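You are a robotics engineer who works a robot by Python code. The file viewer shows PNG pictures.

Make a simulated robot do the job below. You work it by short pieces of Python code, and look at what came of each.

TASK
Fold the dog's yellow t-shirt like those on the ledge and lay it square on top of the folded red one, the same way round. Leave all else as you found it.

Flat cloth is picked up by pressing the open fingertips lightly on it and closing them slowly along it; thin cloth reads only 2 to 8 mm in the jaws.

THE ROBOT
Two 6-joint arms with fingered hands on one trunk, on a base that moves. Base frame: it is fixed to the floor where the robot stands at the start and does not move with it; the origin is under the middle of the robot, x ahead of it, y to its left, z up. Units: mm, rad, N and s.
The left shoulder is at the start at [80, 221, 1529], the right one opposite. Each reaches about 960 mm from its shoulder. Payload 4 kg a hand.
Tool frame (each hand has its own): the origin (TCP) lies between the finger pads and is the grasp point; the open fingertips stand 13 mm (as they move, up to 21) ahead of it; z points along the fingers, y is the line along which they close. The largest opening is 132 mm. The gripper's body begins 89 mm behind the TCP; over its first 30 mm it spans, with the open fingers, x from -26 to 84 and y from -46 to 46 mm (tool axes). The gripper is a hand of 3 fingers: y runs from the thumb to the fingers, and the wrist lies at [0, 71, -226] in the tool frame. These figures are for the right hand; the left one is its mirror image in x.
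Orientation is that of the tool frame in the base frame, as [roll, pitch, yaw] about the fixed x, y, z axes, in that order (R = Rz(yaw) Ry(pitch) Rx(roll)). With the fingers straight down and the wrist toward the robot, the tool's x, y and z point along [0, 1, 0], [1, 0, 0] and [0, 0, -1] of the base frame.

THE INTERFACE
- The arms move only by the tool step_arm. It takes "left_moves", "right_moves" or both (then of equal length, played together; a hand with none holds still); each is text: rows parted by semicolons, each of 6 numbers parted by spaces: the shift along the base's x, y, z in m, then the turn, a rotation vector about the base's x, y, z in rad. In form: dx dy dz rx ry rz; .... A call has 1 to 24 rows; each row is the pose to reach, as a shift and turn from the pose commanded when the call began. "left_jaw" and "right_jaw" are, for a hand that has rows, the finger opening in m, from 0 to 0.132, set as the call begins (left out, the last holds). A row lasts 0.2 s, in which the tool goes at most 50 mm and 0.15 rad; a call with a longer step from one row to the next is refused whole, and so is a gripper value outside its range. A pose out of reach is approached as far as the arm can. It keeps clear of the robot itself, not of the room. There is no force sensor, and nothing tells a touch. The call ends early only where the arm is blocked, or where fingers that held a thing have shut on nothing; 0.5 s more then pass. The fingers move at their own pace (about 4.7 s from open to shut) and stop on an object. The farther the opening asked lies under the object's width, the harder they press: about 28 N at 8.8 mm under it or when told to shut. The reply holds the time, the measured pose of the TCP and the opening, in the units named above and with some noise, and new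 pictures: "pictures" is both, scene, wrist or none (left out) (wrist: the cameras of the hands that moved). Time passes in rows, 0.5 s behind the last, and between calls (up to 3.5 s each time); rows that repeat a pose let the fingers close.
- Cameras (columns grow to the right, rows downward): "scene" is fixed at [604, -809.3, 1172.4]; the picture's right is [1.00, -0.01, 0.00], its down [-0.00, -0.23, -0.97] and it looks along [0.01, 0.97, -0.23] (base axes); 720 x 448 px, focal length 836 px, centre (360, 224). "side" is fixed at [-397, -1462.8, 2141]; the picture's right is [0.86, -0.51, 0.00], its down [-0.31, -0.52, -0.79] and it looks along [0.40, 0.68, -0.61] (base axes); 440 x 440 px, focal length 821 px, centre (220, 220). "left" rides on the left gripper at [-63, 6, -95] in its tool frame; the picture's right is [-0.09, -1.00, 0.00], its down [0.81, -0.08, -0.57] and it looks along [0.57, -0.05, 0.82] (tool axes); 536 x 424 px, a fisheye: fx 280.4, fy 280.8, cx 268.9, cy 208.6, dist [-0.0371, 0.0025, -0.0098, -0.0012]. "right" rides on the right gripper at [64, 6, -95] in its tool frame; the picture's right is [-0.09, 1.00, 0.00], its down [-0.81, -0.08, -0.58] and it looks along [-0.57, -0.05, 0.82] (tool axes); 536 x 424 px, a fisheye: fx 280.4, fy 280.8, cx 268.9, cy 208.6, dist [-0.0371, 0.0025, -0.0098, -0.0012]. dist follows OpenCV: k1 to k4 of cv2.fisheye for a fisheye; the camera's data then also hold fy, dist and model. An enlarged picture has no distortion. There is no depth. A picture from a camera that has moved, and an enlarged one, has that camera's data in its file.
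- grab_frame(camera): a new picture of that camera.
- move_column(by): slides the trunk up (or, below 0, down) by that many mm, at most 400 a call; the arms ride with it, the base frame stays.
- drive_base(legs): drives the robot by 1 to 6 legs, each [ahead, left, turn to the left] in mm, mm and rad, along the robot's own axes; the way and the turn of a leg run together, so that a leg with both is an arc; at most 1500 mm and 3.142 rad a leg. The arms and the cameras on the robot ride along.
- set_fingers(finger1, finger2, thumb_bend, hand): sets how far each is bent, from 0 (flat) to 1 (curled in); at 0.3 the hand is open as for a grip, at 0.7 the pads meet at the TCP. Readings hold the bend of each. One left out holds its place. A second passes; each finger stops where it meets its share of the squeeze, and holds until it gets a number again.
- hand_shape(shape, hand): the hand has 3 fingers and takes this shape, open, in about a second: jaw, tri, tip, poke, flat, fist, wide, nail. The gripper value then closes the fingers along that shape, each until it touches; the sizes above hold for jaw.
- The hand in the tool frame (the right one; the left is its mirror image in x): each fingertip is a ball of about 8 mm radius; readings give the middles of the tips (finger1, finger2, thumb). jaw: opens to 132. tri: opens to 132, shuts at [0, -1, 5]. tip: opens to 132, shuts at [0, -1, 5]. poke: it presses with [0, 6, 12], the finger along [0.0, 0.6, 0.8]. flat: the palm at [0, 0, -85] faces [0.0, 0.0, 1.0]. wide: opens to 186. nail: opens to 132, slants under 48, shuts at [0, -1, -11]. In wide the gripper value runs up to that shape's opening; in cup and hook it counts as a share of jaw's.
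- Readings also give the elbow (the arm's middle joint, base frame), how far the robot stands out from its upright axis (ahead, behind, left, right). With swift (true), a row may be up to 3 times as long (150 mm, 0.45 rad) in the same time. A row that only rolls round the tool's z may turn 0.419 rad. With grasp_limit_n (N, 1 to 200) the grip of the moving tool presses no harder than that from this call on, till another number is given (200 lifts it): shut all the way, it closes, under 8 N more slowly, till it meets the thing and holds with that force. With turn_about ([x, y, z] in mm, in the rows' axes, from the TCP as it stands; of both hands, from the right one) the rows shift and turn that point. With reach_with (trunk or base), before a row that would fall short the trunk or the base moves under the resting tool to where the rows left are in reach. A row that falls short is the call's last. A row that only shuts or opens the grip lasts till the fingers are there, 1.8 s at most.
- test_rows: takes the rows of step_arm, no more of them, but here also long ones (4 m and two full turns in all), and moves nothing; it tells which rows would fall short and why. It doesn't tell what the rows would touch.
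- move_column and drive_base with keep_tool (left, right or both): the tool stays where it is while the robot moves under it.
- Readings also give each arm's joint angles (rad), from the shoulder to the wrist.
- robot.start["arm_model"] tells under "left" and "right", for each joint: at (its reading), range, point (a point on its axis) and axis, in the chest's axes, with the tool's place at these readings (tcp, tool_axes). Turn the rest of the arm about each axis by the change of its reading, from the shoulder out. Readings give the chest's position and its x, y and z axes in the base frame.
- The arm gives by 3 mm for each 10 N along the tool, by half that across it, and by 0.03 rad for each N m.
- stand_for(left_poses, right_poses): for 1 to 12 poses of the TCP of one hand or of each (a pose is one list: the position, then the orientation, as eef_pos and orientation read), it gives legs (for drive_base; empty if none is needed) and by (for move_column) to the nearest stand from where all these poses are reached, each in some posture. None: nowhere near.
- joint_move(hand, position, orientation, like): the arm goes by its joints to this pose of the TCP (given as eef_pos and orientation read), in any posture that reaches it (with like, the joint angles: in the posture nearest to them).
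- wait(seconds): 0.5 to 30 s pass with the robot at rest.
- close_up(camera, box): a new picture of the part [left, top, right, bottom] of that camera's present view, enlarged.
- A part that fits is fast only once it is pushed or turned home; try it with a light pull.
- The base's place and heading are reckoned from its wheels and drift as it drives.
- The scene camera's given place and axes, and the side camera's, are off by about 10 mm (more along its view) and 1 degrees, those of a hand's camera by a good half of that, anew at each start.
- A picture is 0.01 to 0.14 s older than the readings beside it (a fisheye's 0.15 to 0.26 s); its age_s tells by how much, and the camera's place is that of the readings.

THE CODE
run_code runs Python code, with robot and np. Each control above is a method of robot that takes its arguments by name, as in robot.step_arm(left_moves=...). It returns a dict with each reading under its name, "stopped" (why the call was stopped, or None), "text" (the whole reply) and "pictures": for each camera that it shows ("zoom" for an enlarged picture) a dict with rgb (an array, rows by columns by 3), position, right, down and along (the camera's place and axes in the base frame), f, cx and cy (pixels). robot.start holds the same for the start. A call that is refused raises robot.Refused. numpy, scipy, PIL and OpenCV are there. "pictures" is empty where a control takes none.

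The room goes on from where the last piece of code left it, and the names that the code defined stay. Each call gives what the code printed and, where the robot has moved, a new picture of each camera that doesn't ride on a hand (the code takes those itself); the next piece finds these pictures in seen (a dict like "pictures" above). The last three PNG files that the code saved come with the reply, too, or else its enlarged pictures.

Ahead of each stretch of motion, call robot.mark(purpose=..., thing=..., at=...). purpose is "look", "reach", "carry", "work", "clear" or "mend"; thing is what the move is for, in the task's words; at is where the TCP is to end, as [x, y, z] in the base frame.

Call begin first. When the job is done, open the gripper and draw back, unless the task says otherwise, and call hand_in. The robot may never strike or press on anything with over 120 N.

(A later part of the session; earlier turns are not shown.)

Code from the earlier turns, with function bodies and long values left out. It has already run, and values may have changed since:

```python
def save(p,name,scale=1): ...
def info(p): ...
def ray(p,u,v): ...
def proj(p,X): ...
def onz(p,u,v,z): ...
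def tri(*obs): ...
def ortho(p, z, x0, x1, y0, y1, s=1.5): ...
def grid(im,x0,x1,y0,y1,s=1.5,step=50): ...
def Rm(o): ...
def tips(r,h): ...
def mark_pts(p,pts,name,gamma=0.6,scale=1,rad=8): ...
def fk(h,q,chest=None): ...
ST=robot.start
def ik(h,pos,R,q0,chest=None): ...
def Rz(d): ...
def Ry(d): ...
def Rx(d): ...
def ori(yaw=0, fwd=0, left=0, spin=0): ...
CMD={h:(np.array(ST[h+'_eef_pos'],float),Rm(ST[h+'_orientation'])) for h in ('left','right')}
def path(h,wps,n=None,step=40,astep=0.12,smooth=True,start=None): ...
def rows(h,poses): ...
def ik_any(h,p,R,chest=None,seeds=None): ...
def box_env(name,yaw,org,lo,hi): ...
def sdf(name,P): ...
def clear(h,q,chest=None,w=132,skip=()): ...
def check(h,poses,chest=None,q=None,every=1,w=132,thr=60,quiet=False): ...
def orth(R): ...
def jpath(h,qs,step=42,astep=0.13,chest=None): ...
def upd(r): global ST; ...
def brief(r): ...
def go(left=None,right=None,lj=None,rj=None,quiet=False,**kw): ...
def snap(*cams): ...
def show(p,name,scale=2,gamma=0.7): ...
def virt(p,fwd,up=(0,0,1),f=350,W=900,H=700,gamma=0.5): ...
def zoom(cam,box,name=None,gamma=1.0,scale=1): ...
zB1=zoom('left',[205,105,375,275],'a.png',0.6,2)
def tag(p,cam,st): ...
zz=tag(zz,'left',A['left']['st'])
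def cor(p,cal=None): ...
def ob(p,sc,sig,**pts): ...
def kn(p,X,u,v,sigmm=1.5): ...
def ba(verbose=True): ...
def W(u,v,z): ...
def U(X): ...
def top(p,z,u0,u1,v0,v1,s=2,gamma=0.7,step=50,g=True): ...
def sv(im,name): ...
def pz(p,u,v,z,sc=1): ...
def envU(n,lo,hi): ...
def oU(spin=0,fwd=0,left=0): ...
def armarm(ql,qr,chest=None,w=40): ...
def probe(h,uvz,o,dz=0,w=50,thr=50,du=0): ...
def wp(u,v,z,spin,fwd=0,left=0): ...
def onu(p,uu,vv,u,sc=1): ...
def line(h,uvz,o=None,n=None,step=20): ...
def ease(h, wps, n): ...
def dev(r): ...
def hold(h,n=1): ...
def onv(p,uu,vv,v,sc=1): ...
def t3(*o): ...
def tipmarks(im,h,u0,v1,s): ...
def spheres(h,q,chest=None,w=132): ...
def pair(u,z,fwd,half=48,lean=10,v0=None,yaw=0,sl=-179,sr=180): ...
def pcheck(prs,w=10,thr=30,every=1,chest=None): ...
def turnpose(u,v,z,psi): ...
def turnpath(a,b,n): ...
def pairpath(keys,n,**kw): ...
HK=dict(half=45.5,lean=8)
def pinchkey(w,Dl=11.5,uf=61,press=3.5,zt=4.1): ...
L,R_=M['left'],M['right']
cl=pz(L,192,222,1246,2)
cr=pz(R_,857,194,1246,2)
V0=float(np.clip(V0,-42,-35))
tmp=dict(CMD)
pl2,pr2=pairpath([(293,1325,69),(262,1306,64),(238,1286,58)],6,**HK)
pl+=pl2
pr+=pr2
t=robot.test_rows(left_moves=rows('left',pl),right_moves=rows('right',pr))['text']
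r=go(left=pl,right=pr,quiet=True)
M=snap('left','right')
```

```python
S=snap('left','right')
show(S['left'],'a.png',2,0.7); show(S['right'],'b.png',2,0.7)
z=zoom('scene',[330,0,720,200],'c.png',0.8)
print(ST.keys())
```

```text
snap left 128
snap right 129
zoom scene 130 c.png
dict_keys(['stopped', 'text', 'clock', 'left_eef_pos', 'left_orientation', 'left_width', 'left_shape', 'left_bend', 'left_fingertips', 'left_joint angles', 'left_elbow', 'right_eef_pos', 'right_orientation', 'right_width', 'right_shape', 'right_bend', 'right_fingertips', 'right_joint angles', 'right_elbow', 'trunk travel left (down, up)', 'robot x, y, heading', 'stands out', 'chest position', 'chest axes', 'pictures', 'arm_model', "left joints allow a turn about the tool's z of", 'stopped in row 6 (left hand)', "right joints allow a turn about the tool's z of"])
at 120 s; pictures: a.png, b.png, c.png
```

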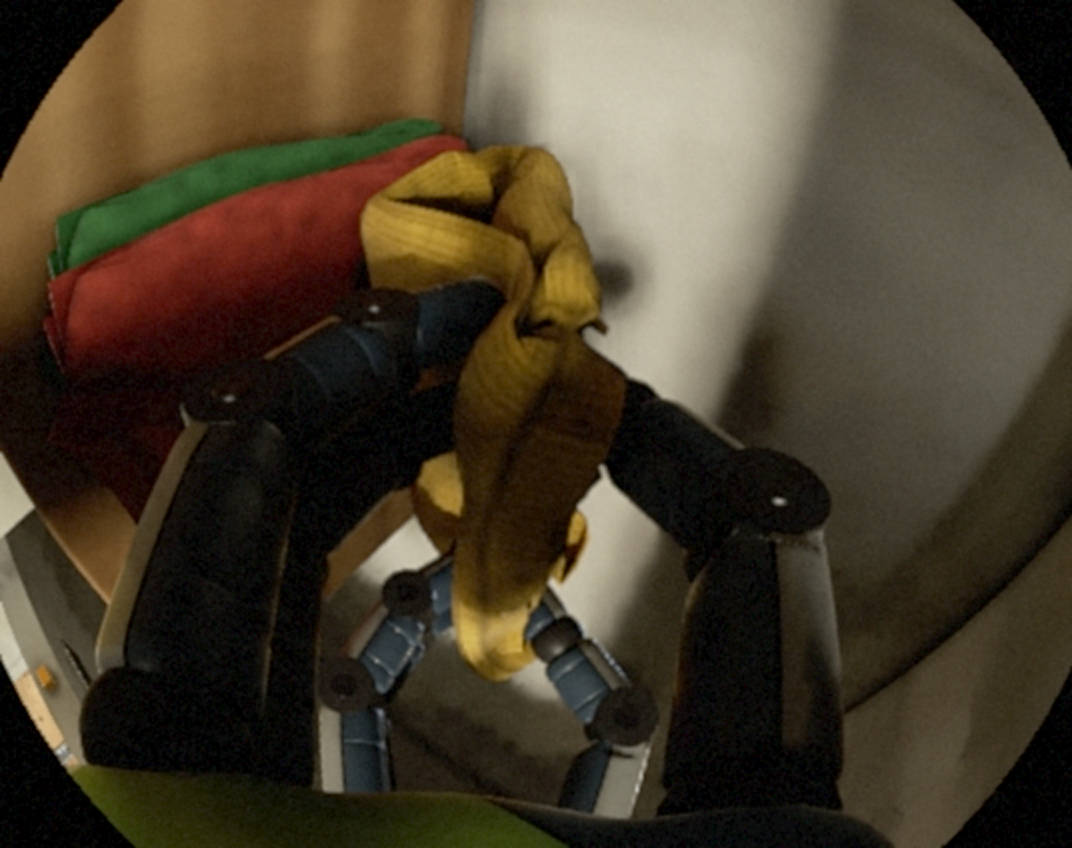

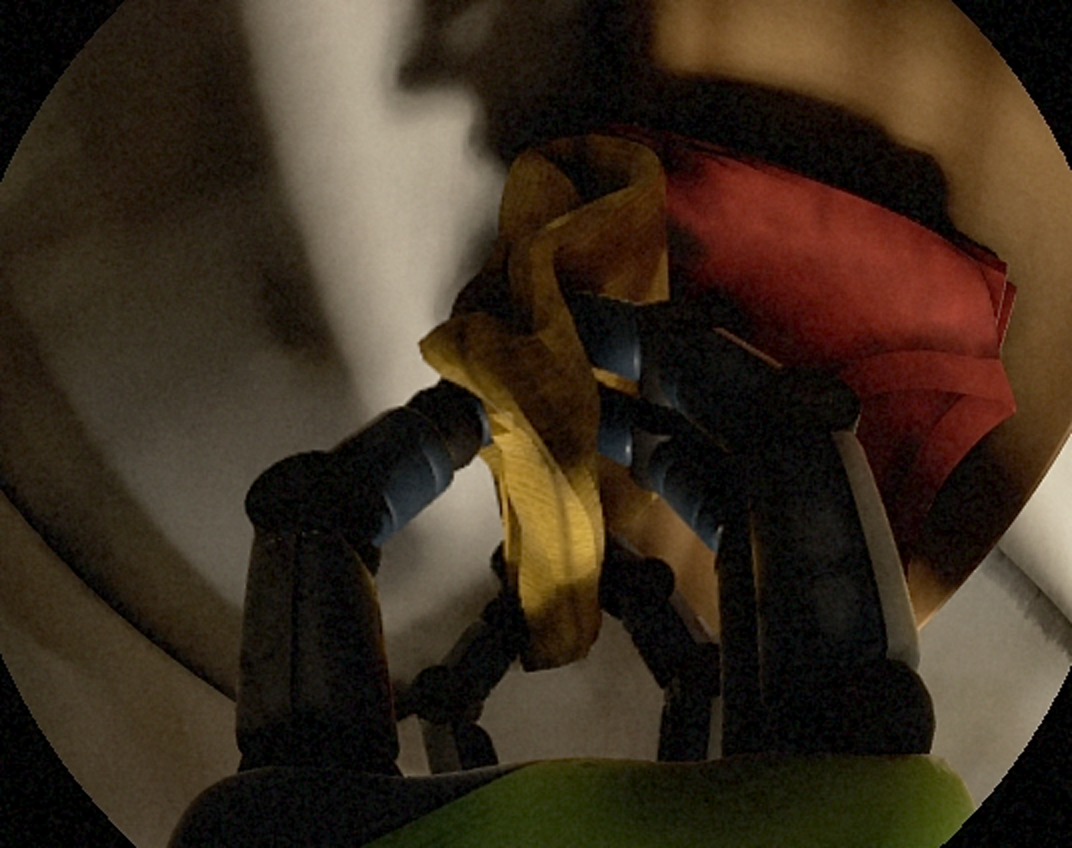

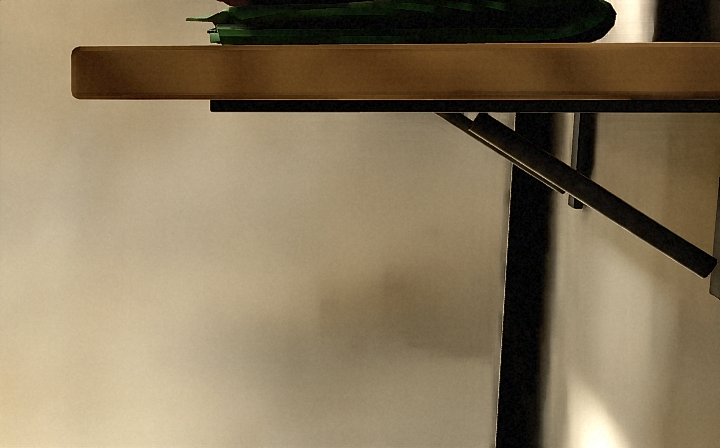

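```python
pl,pr=pairpath([(218,1260,51),(208,1241,47)],5,**HK)
pcheck(list(zip(pl,pr)),w=10,every=2,thr=30)
t=robot.test_rows(left_moves=rows('left',pl),right_moves=rows('right',pr)); print(t['text'][:300])
robot.mark(purpose='carry',thing='yellow t-shirt onto the folded red one',at=[float(x) for x in W(203,V0,1229)])
r=go(left=pl,right=pr,quiet=True); dev(r)
S=snap('left','right')
show(S['left'],'a.png',2,0.6); show(S['right'],'b.png',2,0.6)
```

```text
0 [ 231.   10. 1279.] [-0.42  0.56  1.7  -0.25 -0.59 -2.86] [-0.18  0.41  1.95 -0.39 -0.72 -2.79] (16, 'clip', 'clip') {} {}
2 [ 219.   10. 1262.] [-0.43  0.54  1.72 -0.23 -0.68 -2.87] [-0.18  0.4   1.97 -0.37 -0.8  -2.8 ] (16, 'clip', 'clip') {'pile': (26, 'finger')} {'pile': (26, 'finger')}
4 [ 208.   10. 1241.] [-0.43  0.53  1.74 -0.21 -0.75 -2.87] [-0.18  0.38  1.98 -0.35 -0.87 -2.8 ] (16, 'clip', 'clip') {'pile': (5, 'finger')} {'pile': (5, 'finger')}
every row is in reach
left fingertips at the last pose, as now bent (base frame): [[748.0, -49.0, 1229.0], [741.0, -71.0, 1232.0], [757.0, -62.0, 1246.0]]
right fingertips at the last pose, as now bent (base frame): [[725.0, -159.0, 1232.0], [728.0, -135.0, 1234.0], [738.0, -149.0, 1248.0]]
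left U [ 208.4    9.9 1240.5] dev [ 0.4 -0.  -0.5] w 1.8 [[-12.5, 7.8, 6.3], [11.8, 7.5, 5.4], [-0.3, -10.8, 3.3]] [0.7, 0.7, 0.68]
right U [ 207.2  -81.  1241.9] dev [-0.7  0.2  0.9] w 4.8 [[11.7, 7.4, 4.0], [-12.2, 7.5, 4.8], [0.1, -11.1, 2.8]] [0.7, 0.7, 0.68]
snap left 131
snap right 132
at 123 s; pictures: scene, side, a.png, b.png
```

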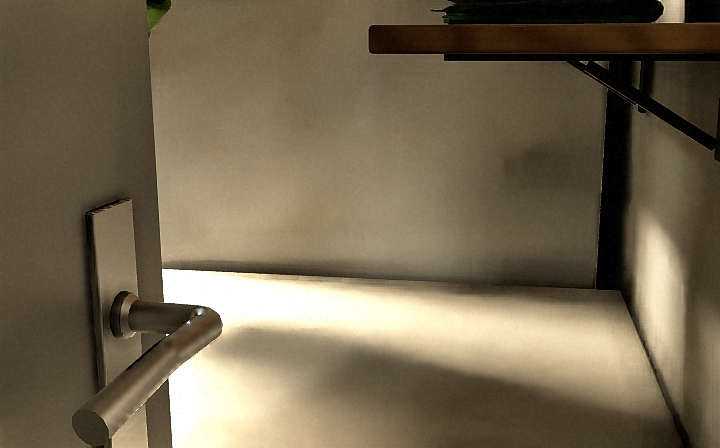

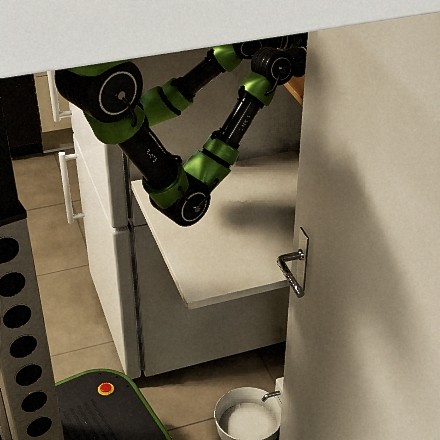

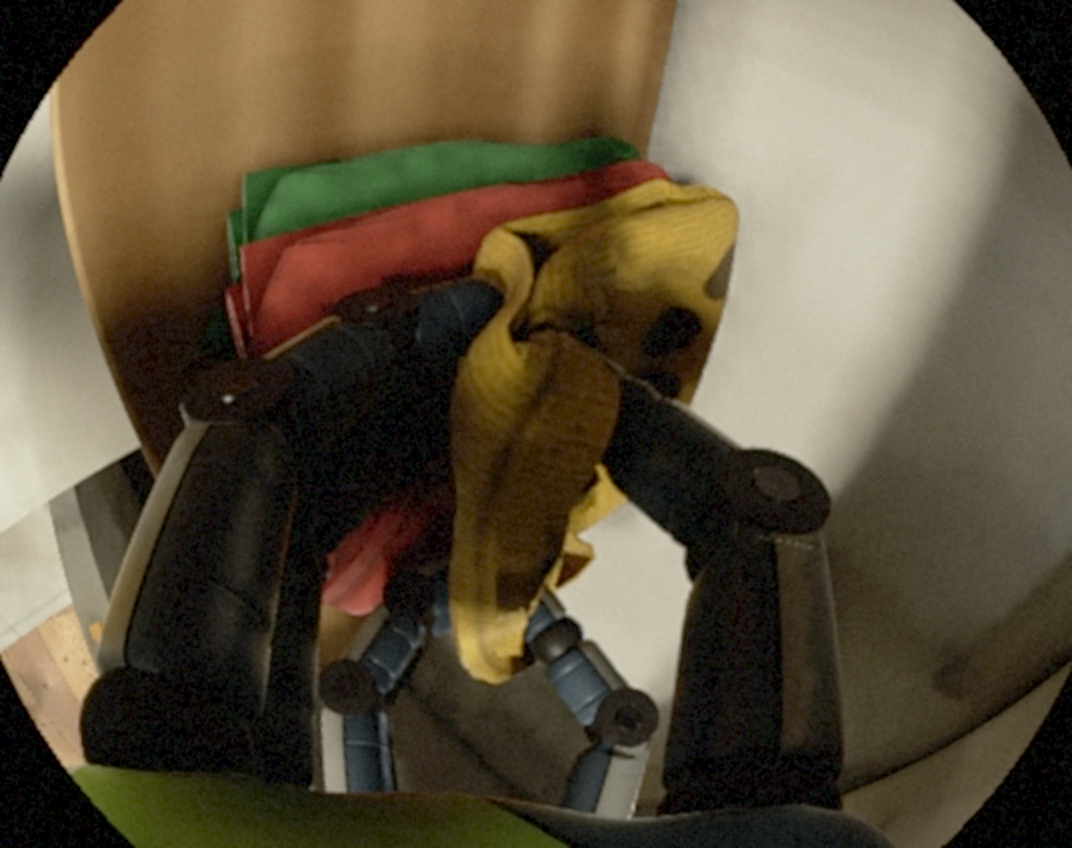

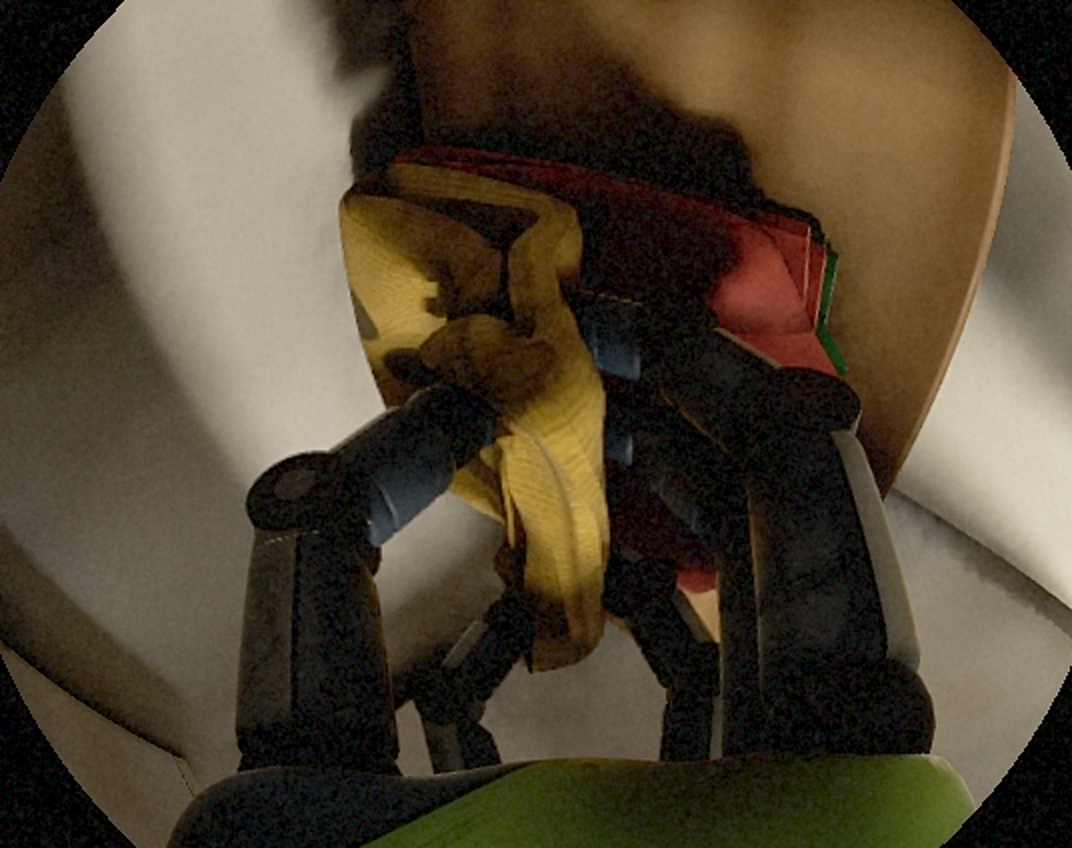

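```python
zl=zoom('left',[200,40,400,200],'a.png',0.55,2)
zr=zoom('right',[140,40,340,200],'b.png',0.45,2)
print(np.asarray(zl['rgb']).shape)
print(U(cor(zl)['position']),U(cor(zr)['position']))
im1=top(S['left'],1222,120,370,-160,80,s=2,gamma=0.55); im2=top(S['right'],1222,120,370,-160,80,s=2,gamma=0.45)
sv(np.hstack([im1,im2]),'c.png')
```

```text
zoom left 133 a.png
zoom right 134 b.png
(536, 536, 3)
[ 141.20211567   84.58228448 1302.8067651 ] [ 135.89533782 -160.96900925 1305.63138302]
at 127 s; pictures: a.png, b.png, c.png
```

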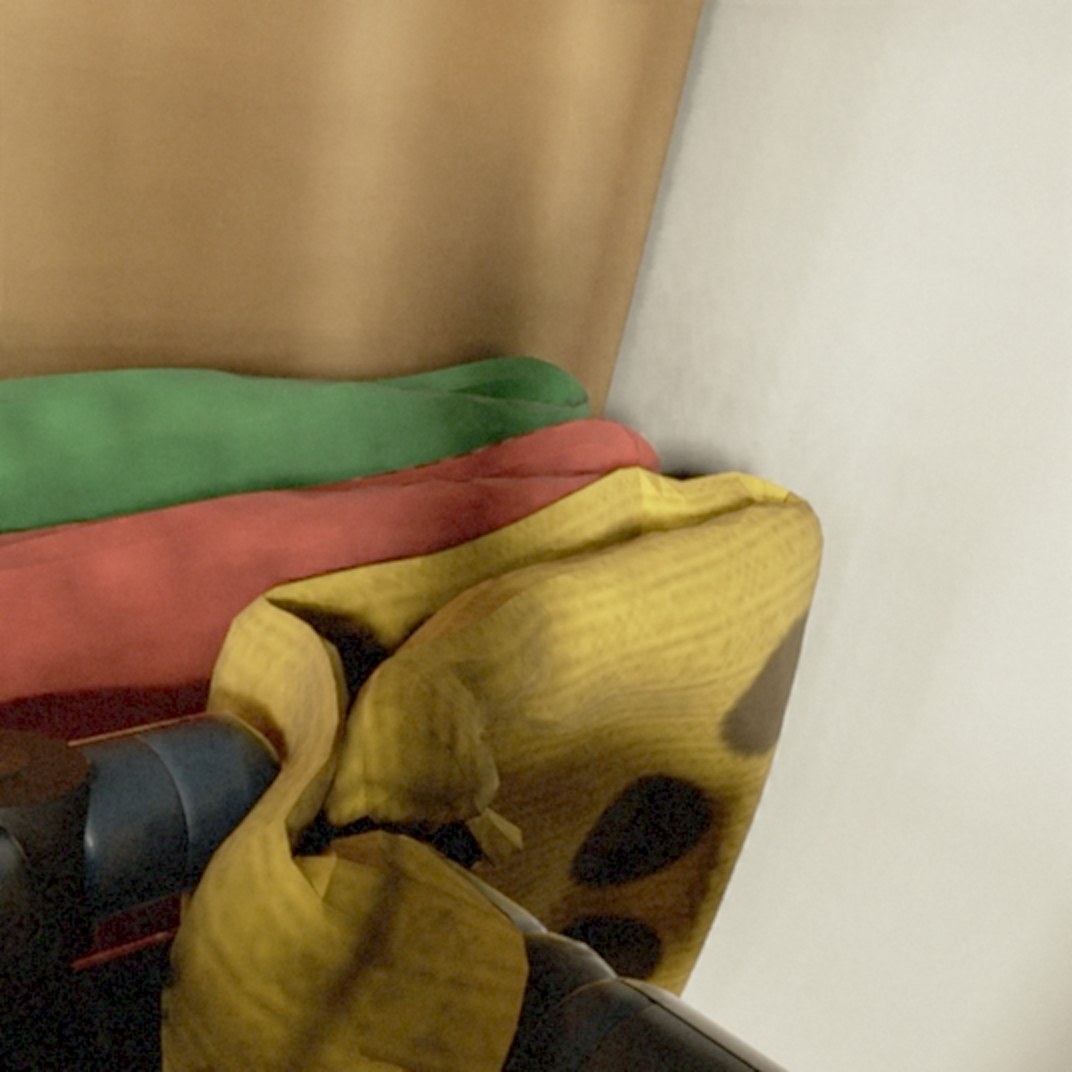

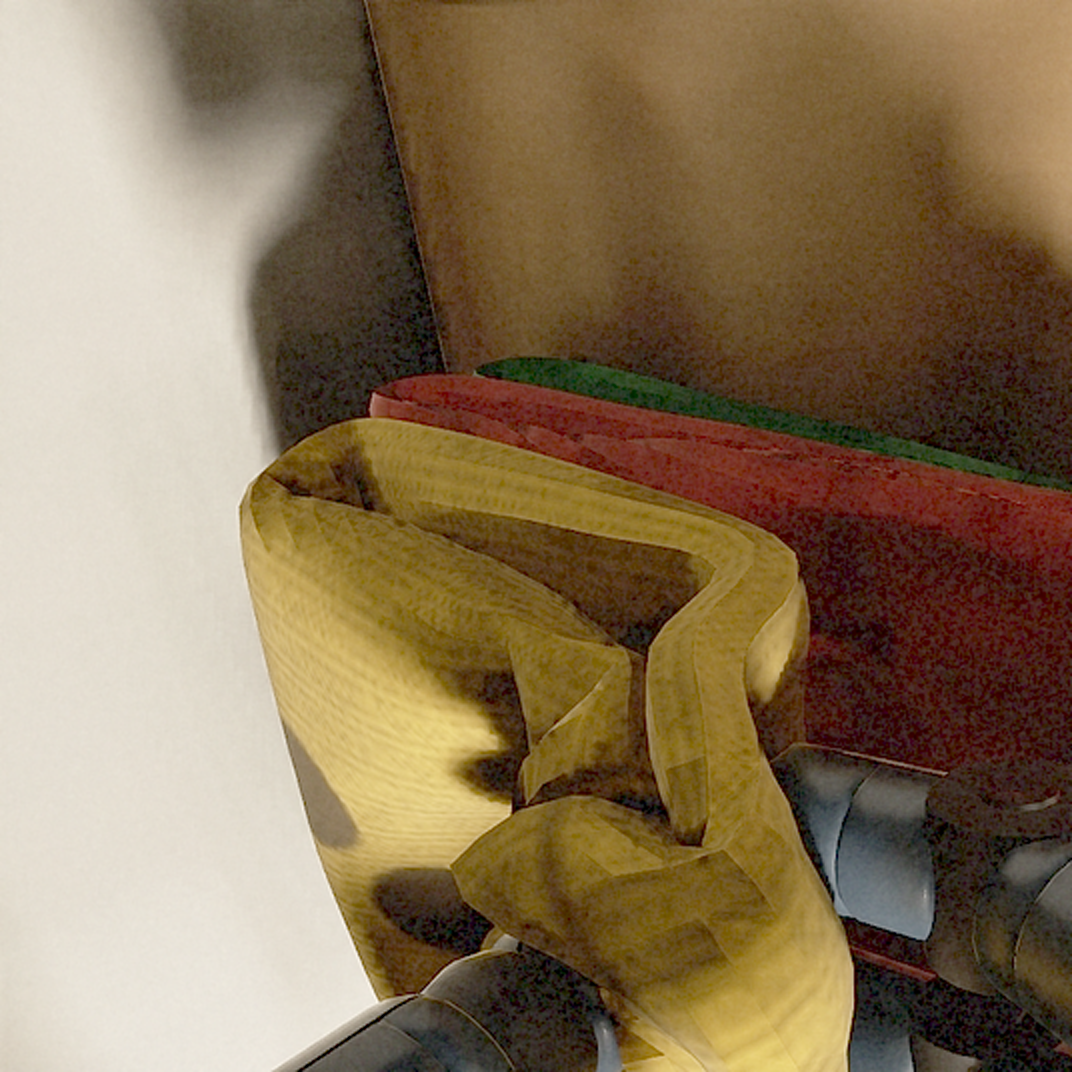

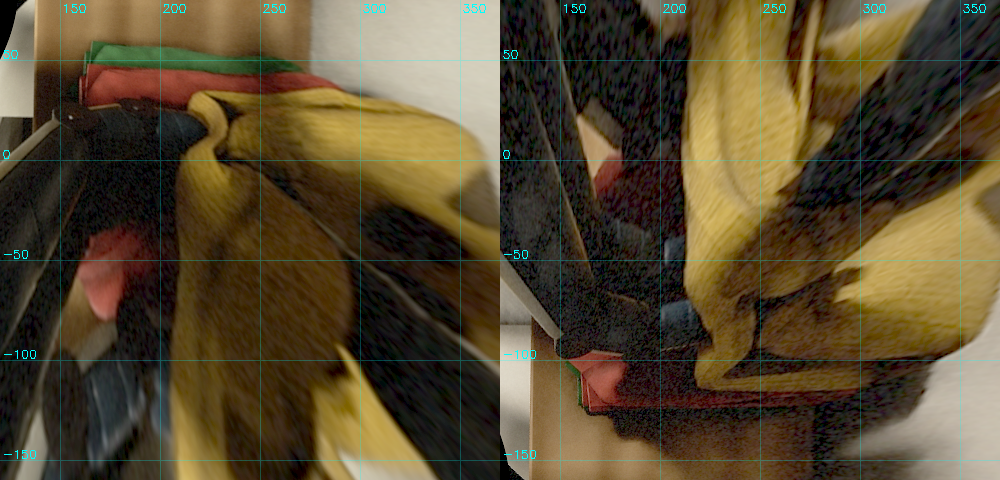

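```python
for nm,(x,y) in dict(yel=(822,530),yelb=(740,475),yelc=(640,468),red=(660,465),green=(590,402),bend=(265,598)).items():
    print(nm,[tuple(onv(zl,x,y,v,2)) for v in (25,30,35)], pz(zl,x,y,1225,2))
for nm,(x,y) in dict(yel=(240,510),yelb=(300,440),yelc=(370,418),red=(370,405),green=(475,372),bend=(795,555)).items():
    print(nm,[tuple(onv(zr,x,y,v,2)) for v in (-104,-109,-114)], pz(zr,x,y,1225,2))
# paw pads
print(t3((zl,650,830,2),(zr,430,905,2)), t3((zl,612,945,2),(zr,430,905,2)), t3((zl,770,690,2),(zr,320,790,2)))
```

```text
yel [(np.float64(321.0), np.float64(25.0), np.float64(1235.5)), (np.float64(305.9), np.float64(30.0), np.float64(1241.1)), (np.float64(290.8), np.float64(35.0), np.float64(1246.8))] [ 349.    15.7 1225. ]
yelb [(np.float64(330.8), np.float64(25.0), np.float64(1215.9)), (np.float64(314.9), np.float64(30.0), np.float64(1223.2)), (np.float64(299.0), np.float64(35.0), np.float64(1230.5))] [ 311.    31.2 1225. ]
yelc [(np.float64(317.7), np.float64(25.0), np.float64(1205.4)), (np.float64(302.9), np.float64(30.0), np.float64(1213.6)), (np.float64(288.1), np.float64(35.0), np.float64(1221.8))] [ 282.2   37.  1225. ]
red [(np.float64(322.1), np.float64(25.0), np.float64(1206.3)), (np.float64(306.9), np.float64(30.0), np.float64(1214.4)), (np.float64(291.7), np.float64(35.0), np.float64(1222.5))] [ 287.1   36.5 1225. ]
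green [(np.float64(338.9), np.float64(25.0), np.float64(1180.7)), (np.float64(322.3), np.float64(30.0), np.float64(1190.9)), (np.float64(305.7), np.float64(35.0), np.float64(1201.2))] [ 267.2   46.6 1225. ]
bend [(np.float64(235.1), np.float64(25.0), np.float64(1207.7)), (np.float64(227.3), np.float64(30.0), np.float64(1215.7)), (np.float64(219.4), np.float64(35.0), np.float64(1223.6))] [ 218.    35.8 1225. ]
yel [(np.float64(310.5), np.float64(-104.0), np.float64(1239.4)), (np.float64(295.1), np.float64(-109.0), np.float64(1245.2)), (np.float64(279.8), np.float64(-114.0), np.float64(1251.0))] [ 348.4  -91.6 1225. ]
yelb [(np.float64(330.8), np.float64(-104.0), np.float64(1218.4)), (np.float64(313.7), np.float64(-109.0), np.float64(1226.0)), (np.float64(296.6), np.float64(-114.0), np.float64(1233.7))] [ 316.  -108.3 1225. ]
yelc [(np.float64(329.6), np.float64(-104.0), np.float64(1206.0)), (np.float64(312.6), np.float64(-109.0), np.float64(1214.7)), (np.float64(295.6), np.float64(-114.0), np.float64(1223.5))] [ 292.6 -114.9 1225. ]
red [(np.float64(336.0), np.float64(-104.0), np.float64(1202.0)), (np.float64(318.4), np.float64(-109.0), np.float64(1211.1)), (np.float64(300.9), np.float64(-114.0), np.float64(1220.2))] [ 291.6 -116.6 1225. ]
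green [(np.float64(334.3), np.float64(-104.0), np.float64(1181.4)), (np.float64(316.9), np.float64(-109.0), np.float64(1192.3)), (np.float64(299.5), np.float64(-114.0), np.float64(1203.2))] [ 264.7 -124.  1225. ]
bend [(np.float64(232.8), np.float64(-104.0), np.float64(1207.3)), (np.float64(224.3), np.float64(-109.0), np.float64(1215.9)), (np.float64(215.8), np.float64(-114.0), np.float64(1224.5))] [ 215.4 -114.3 1225. ]
(array([ 311.1,  -27.1, 1229.8]), [0.6, 0.6]) (array([ 294.6,  -39.7, 1237. ]), [0.5, 0.5]) (array([ 371.3,  -23.6, 1219.6]), [1.3, 1.3])
at 127 s; pictures: none, as the robot has not moved
```

```python
pl,pr=pairpath([(198,1231,44)],3,**HK)
pcheck(list(zip(pl,pr)),w=5,every=2,thr=30)
robot.mark(purpose='carry',thing='yellow t-shirt onto the folded red one',at=[float(x) for x in W(198,V0,1231)])
r=go(left=pl,right=pr,quiet=True); dev(r)
S=snap('left','right')
zl=zoom('left',[100,40,420,300],'a.png',0.55,2)
zr=zoom('right',[130,40,450,300],'b.png',0.45,2)
```

```text
0 [ 205.   10. 1238.] [-0.43  0.52  1.74 -0.21 -0.77 -2.87] [-0.18  0.38  1.99 -0.34 -0.89 -2.81] (16, 'clip', 'clip') {'pile': (4, 'finger')} {'pile': (4, 'finger')}
2 [ 198.   10. 1231.] [-0.43  0.52  1.75 -0.2  -0.81 -2.88] [-0.19  0.38  2.   -0.34 -0.93 -2.81] (16, 'clip', 'clip') {'pile': (-2, 'finger')} {'pile': (-2, 'finger')}
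left U [ 198.5    9.9 1230.5] dev [ 0.5 -0.1 -0.5] w 1.8 [[-12.5, 7.8, 6.3], [12.2, 7.6, 6.4], [0.0, -10.7, 4.4]] [0.7, 0.7, 0.68]
right U [ 197.3  -80.6 1231.6] dev [-0.6  0.7  0.6] w 4.8 [[11.7, 7.4, 4.0], [-12.2, 7.5, 4.8], [0.1, -11.1, 2.8]] [0.7, 0.7, 0.68]
snap left 135
snap right 136
zoom left 137 a.png
zoom right 138 b.png
at 132 s; pictures: scene, side, a.png, b.png
```

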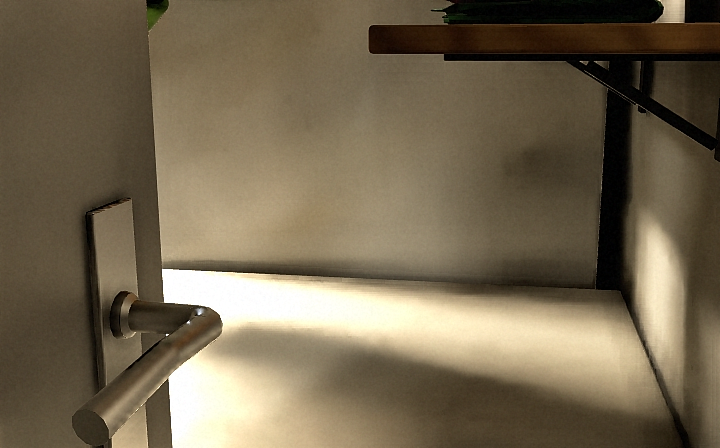

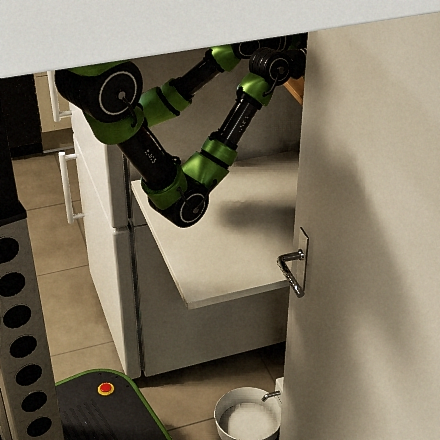

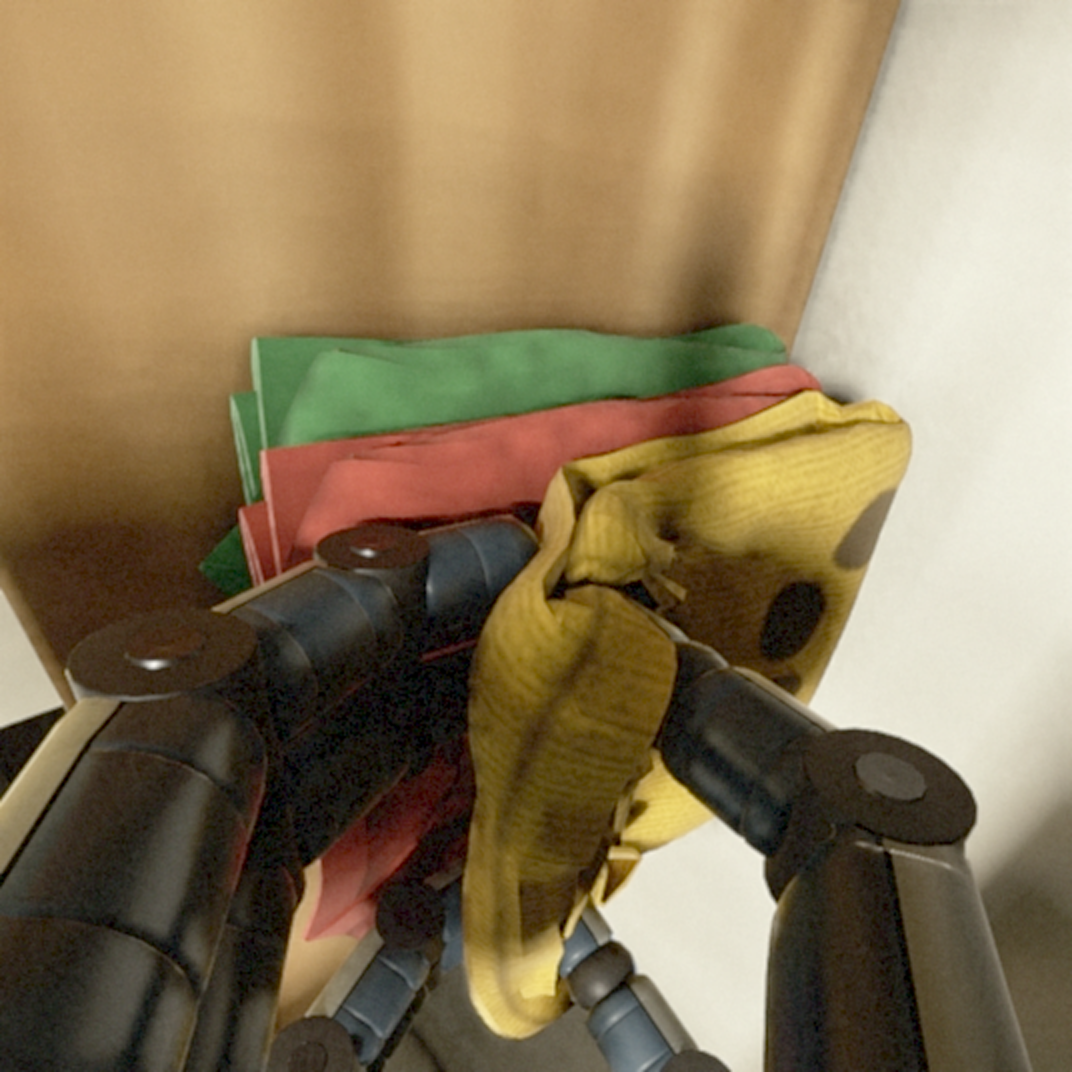

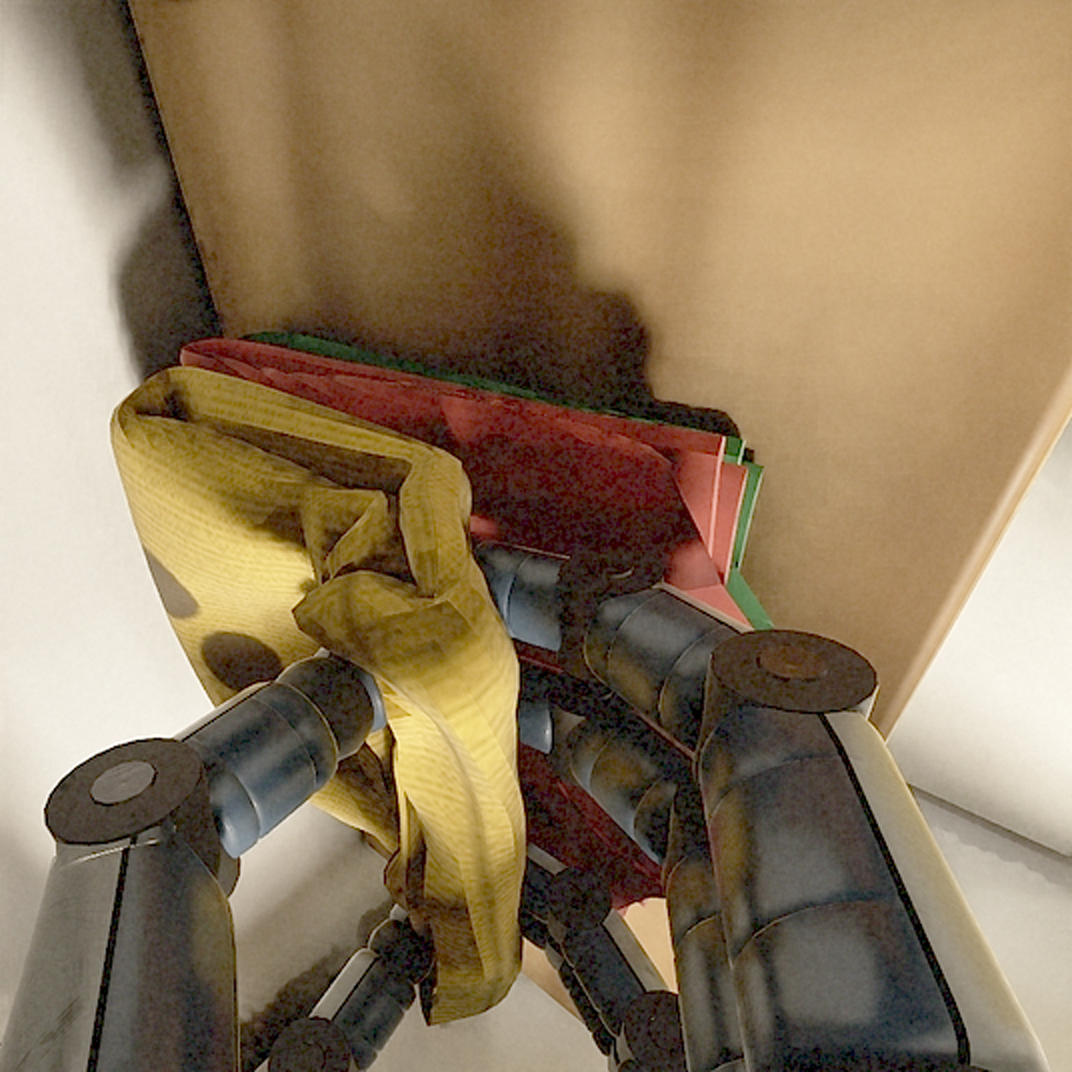

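```python
keys=[(199,1233,44),(201,1235,44),(203,1237,44),(204,1239,44),(204,1241,44),(199,1242,44),(190,1242,44),(179,1242,44),(167,1242,44),(155,1241,44),(143,1240,44),(131,1240,44),(120,1243,44),(110,1254,45),(104,1270,46),(102,1284,47),(102,1290,47)]
prs=[pair(*k,**HK) for k in keys]
pcheck(prs,w=28,every=2,thr=25)
pl=[a for a,b in prs]; pr=[b for a,b in prs]
t=robot.test_rows(left_moves=rows('left',pl),right_moves=rows('right',pr)); print(t['text'][:300])
```

```text
0 [ 199.   10. 1233.] [-0.43  0.52  1.75 -0.2  -0.81 -2.88] [-0.19  0.38  1.99 -0.33 -0.93 -2.81] (16, 'clip', 'clip') {'pile': (-8, 'finger')} {'pile': (-8, 'finger')}
2 [ 203.   10. 1237.] [-0.43  0.54  1.74 -0.2  -0.82 -2.88] [-0.18  0.4   1.98 -0.33 -0.94 -2.82] (16, 'clip', 'clip') {'pile': (-4, 'finger')} {'pile': (-4, 'finger')}
4 [ 204.   10. 1241.] [-0.43  0.55  1.74 -0.19 -0.82 -2.88] [-0.18  0.41  1.98 -0.32 -0.95 -2.82] (16, 'clip', 'clip') {'pile': (0, 'finger')} {'pile': (0, 'finger')}
6 [ 190.   10. 1242.] [-0.43  0.52  1.79 -0.2  -0.85 -2.88] [-0.19  0.38  2.03 -0.33 -0.97 -2.82] (16, 'clip', 'clip') {'pile': (0, 'finger')} {'pile': (0, 'finger')}
8 [ 167.   10. 1242.] [-0.45  0.47  1.87 -0.21 -0.89 -2.88] [-0.21  0.34  2.1  -0.35 -1.   -2.82] (16, 'clip', 'clip') {'pile': (0, 'finger')} {'pile': (0, 'finger')}
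10 [ 143.   10. 1240.] [-0.46  0.42  1.96 -0.22 -0.92 -2.88] [-0.24  0.29  2.17 -0.37 -1.03 -2.81] (16, 'clip', 'clip') {'pile': (7, 'finger')} {'pile': (6, 'finger')}
12 [ 120.   10. 1243.] [-0.47  0.38  2.04 -0.23 -0.96 -2.88] [-0.27  0.25  2.24 -0.4  -1.06 -2.8 ] (16, 'clip', 'clip') {} {}
14 [ 104.   10. 1270.] [-0.49  0.38  2.11 -0.24 -1.   -2.89] [-0.29  0.26  2.31 -0.42 -1.11 -2.83] (16, 'clip', 'clip') {} {}
16 [ 102.   10. 1290.] [-0.49  0.41  2.14 -0.24 -1.04 -2.9 ] [-0.29  0.3   2.34 -0.41 -1.15 -2.85] (16, 'clip', 'clip') {} {}
every row is in reach
left fingertips at the last pose, as now bent (base frame): [[644.0, -29.0, 1278.0], [637.0, -51.0, 1281.0], [651.0, -41.0, 1295.0]]
right fingertips at the last pose, as now bent (base frame): [[621.0, -139.0, 1281.0], [624.0, -115.0, 1283.0], [634.0, -129.0, 1297.0]]
at 136 s; pictures: scene, side
```

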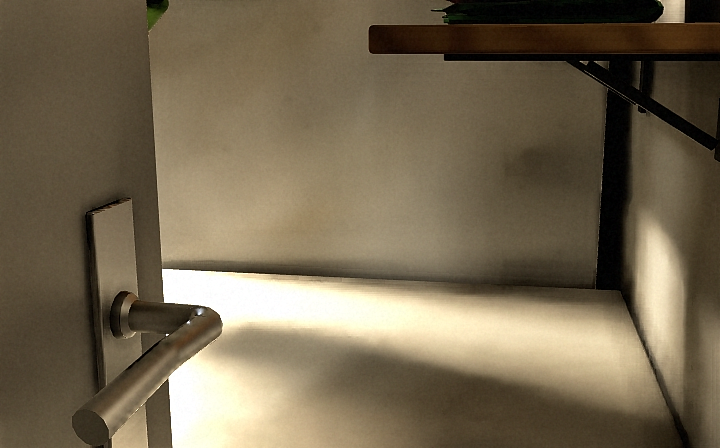

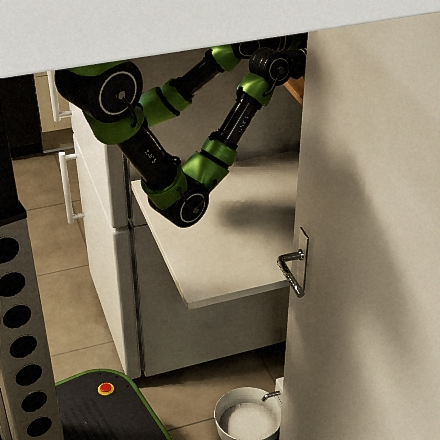

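```python
robot.mark(purpose='clear',thing='yellow t-shirt',at=[float(x) for x in W(102,V0,1290)])
r=go(left=pl,right=pr,lj=28,rj=28,quiet=True); dev(r)
S=snap('left','right')
show(S['left'],'a.png',2,0.6); show(S['right'],'b.png',2,0.6)
```

```text
left U [ 102.2    9.9 1289.6] dev [ 0.3 -0.  -0.4] w 27.9 [[-12.8, 21.2, 4.9], [12.5, 21.8, 5.7], [0.5, -23.2, 3.3]] [0.62, 0.62, 0.61]
right U [ 101.5  -80.6 1289.9] dev [-0.4  0.6 -0.1] w 28.5 [[12.6, 22.7, 5.3], [-11.9, 22.0, 4.7], [0.6, -23.2, 4.7]] [0.61, 0.61, 0.62]
snap left 139
snap right 140
at 141 s; pictures: scene, side, a.png, b.png
```

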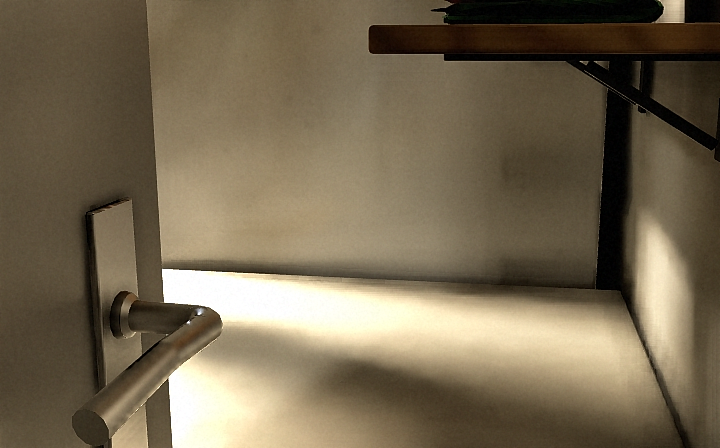

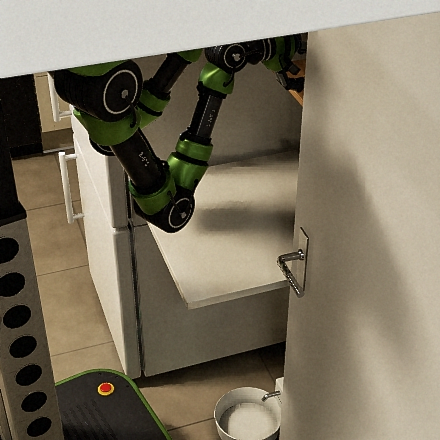

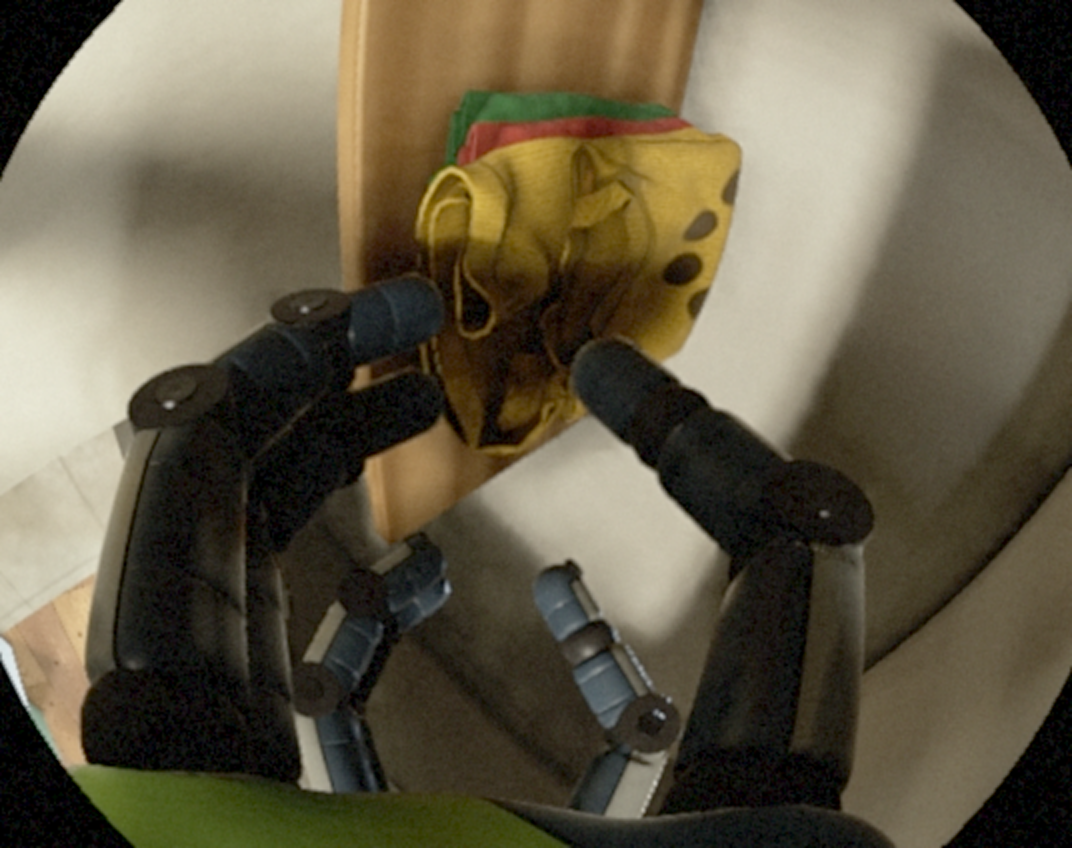

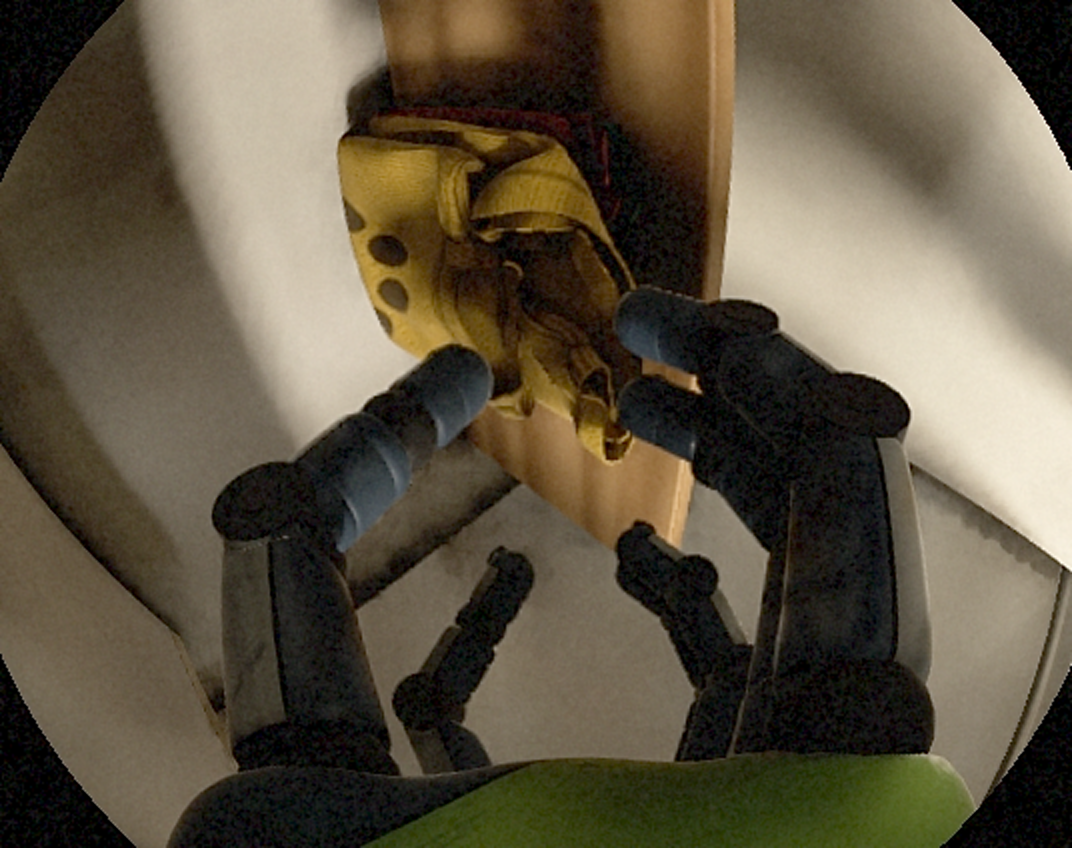

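```python
zl=zoom('left',[190,35,390,235],'a.png',0.5,2)
zr=zoom('right',[150,40,350,240],'b.png',0.45,2)
im1=top(zl,1230,120,350,-160,80,s=2.2,gamma=0.5); im2=top(zr,1230,120,350,-160,80,s=2.2,gamma=0.45)
sv(np.hstack([im1,im2]),'c.png')
print(U(cor(zl)['position']),U(cor(zr)['position']))
```

```text
zoom left 141 a.png
zoom right 142 b.png
[  35.50528446   84.91130455 1351.61196792] [  30.62894706 -160.8308703  1353.53649608]
at 141 s; pictures: a.png, b.png, c.png
```

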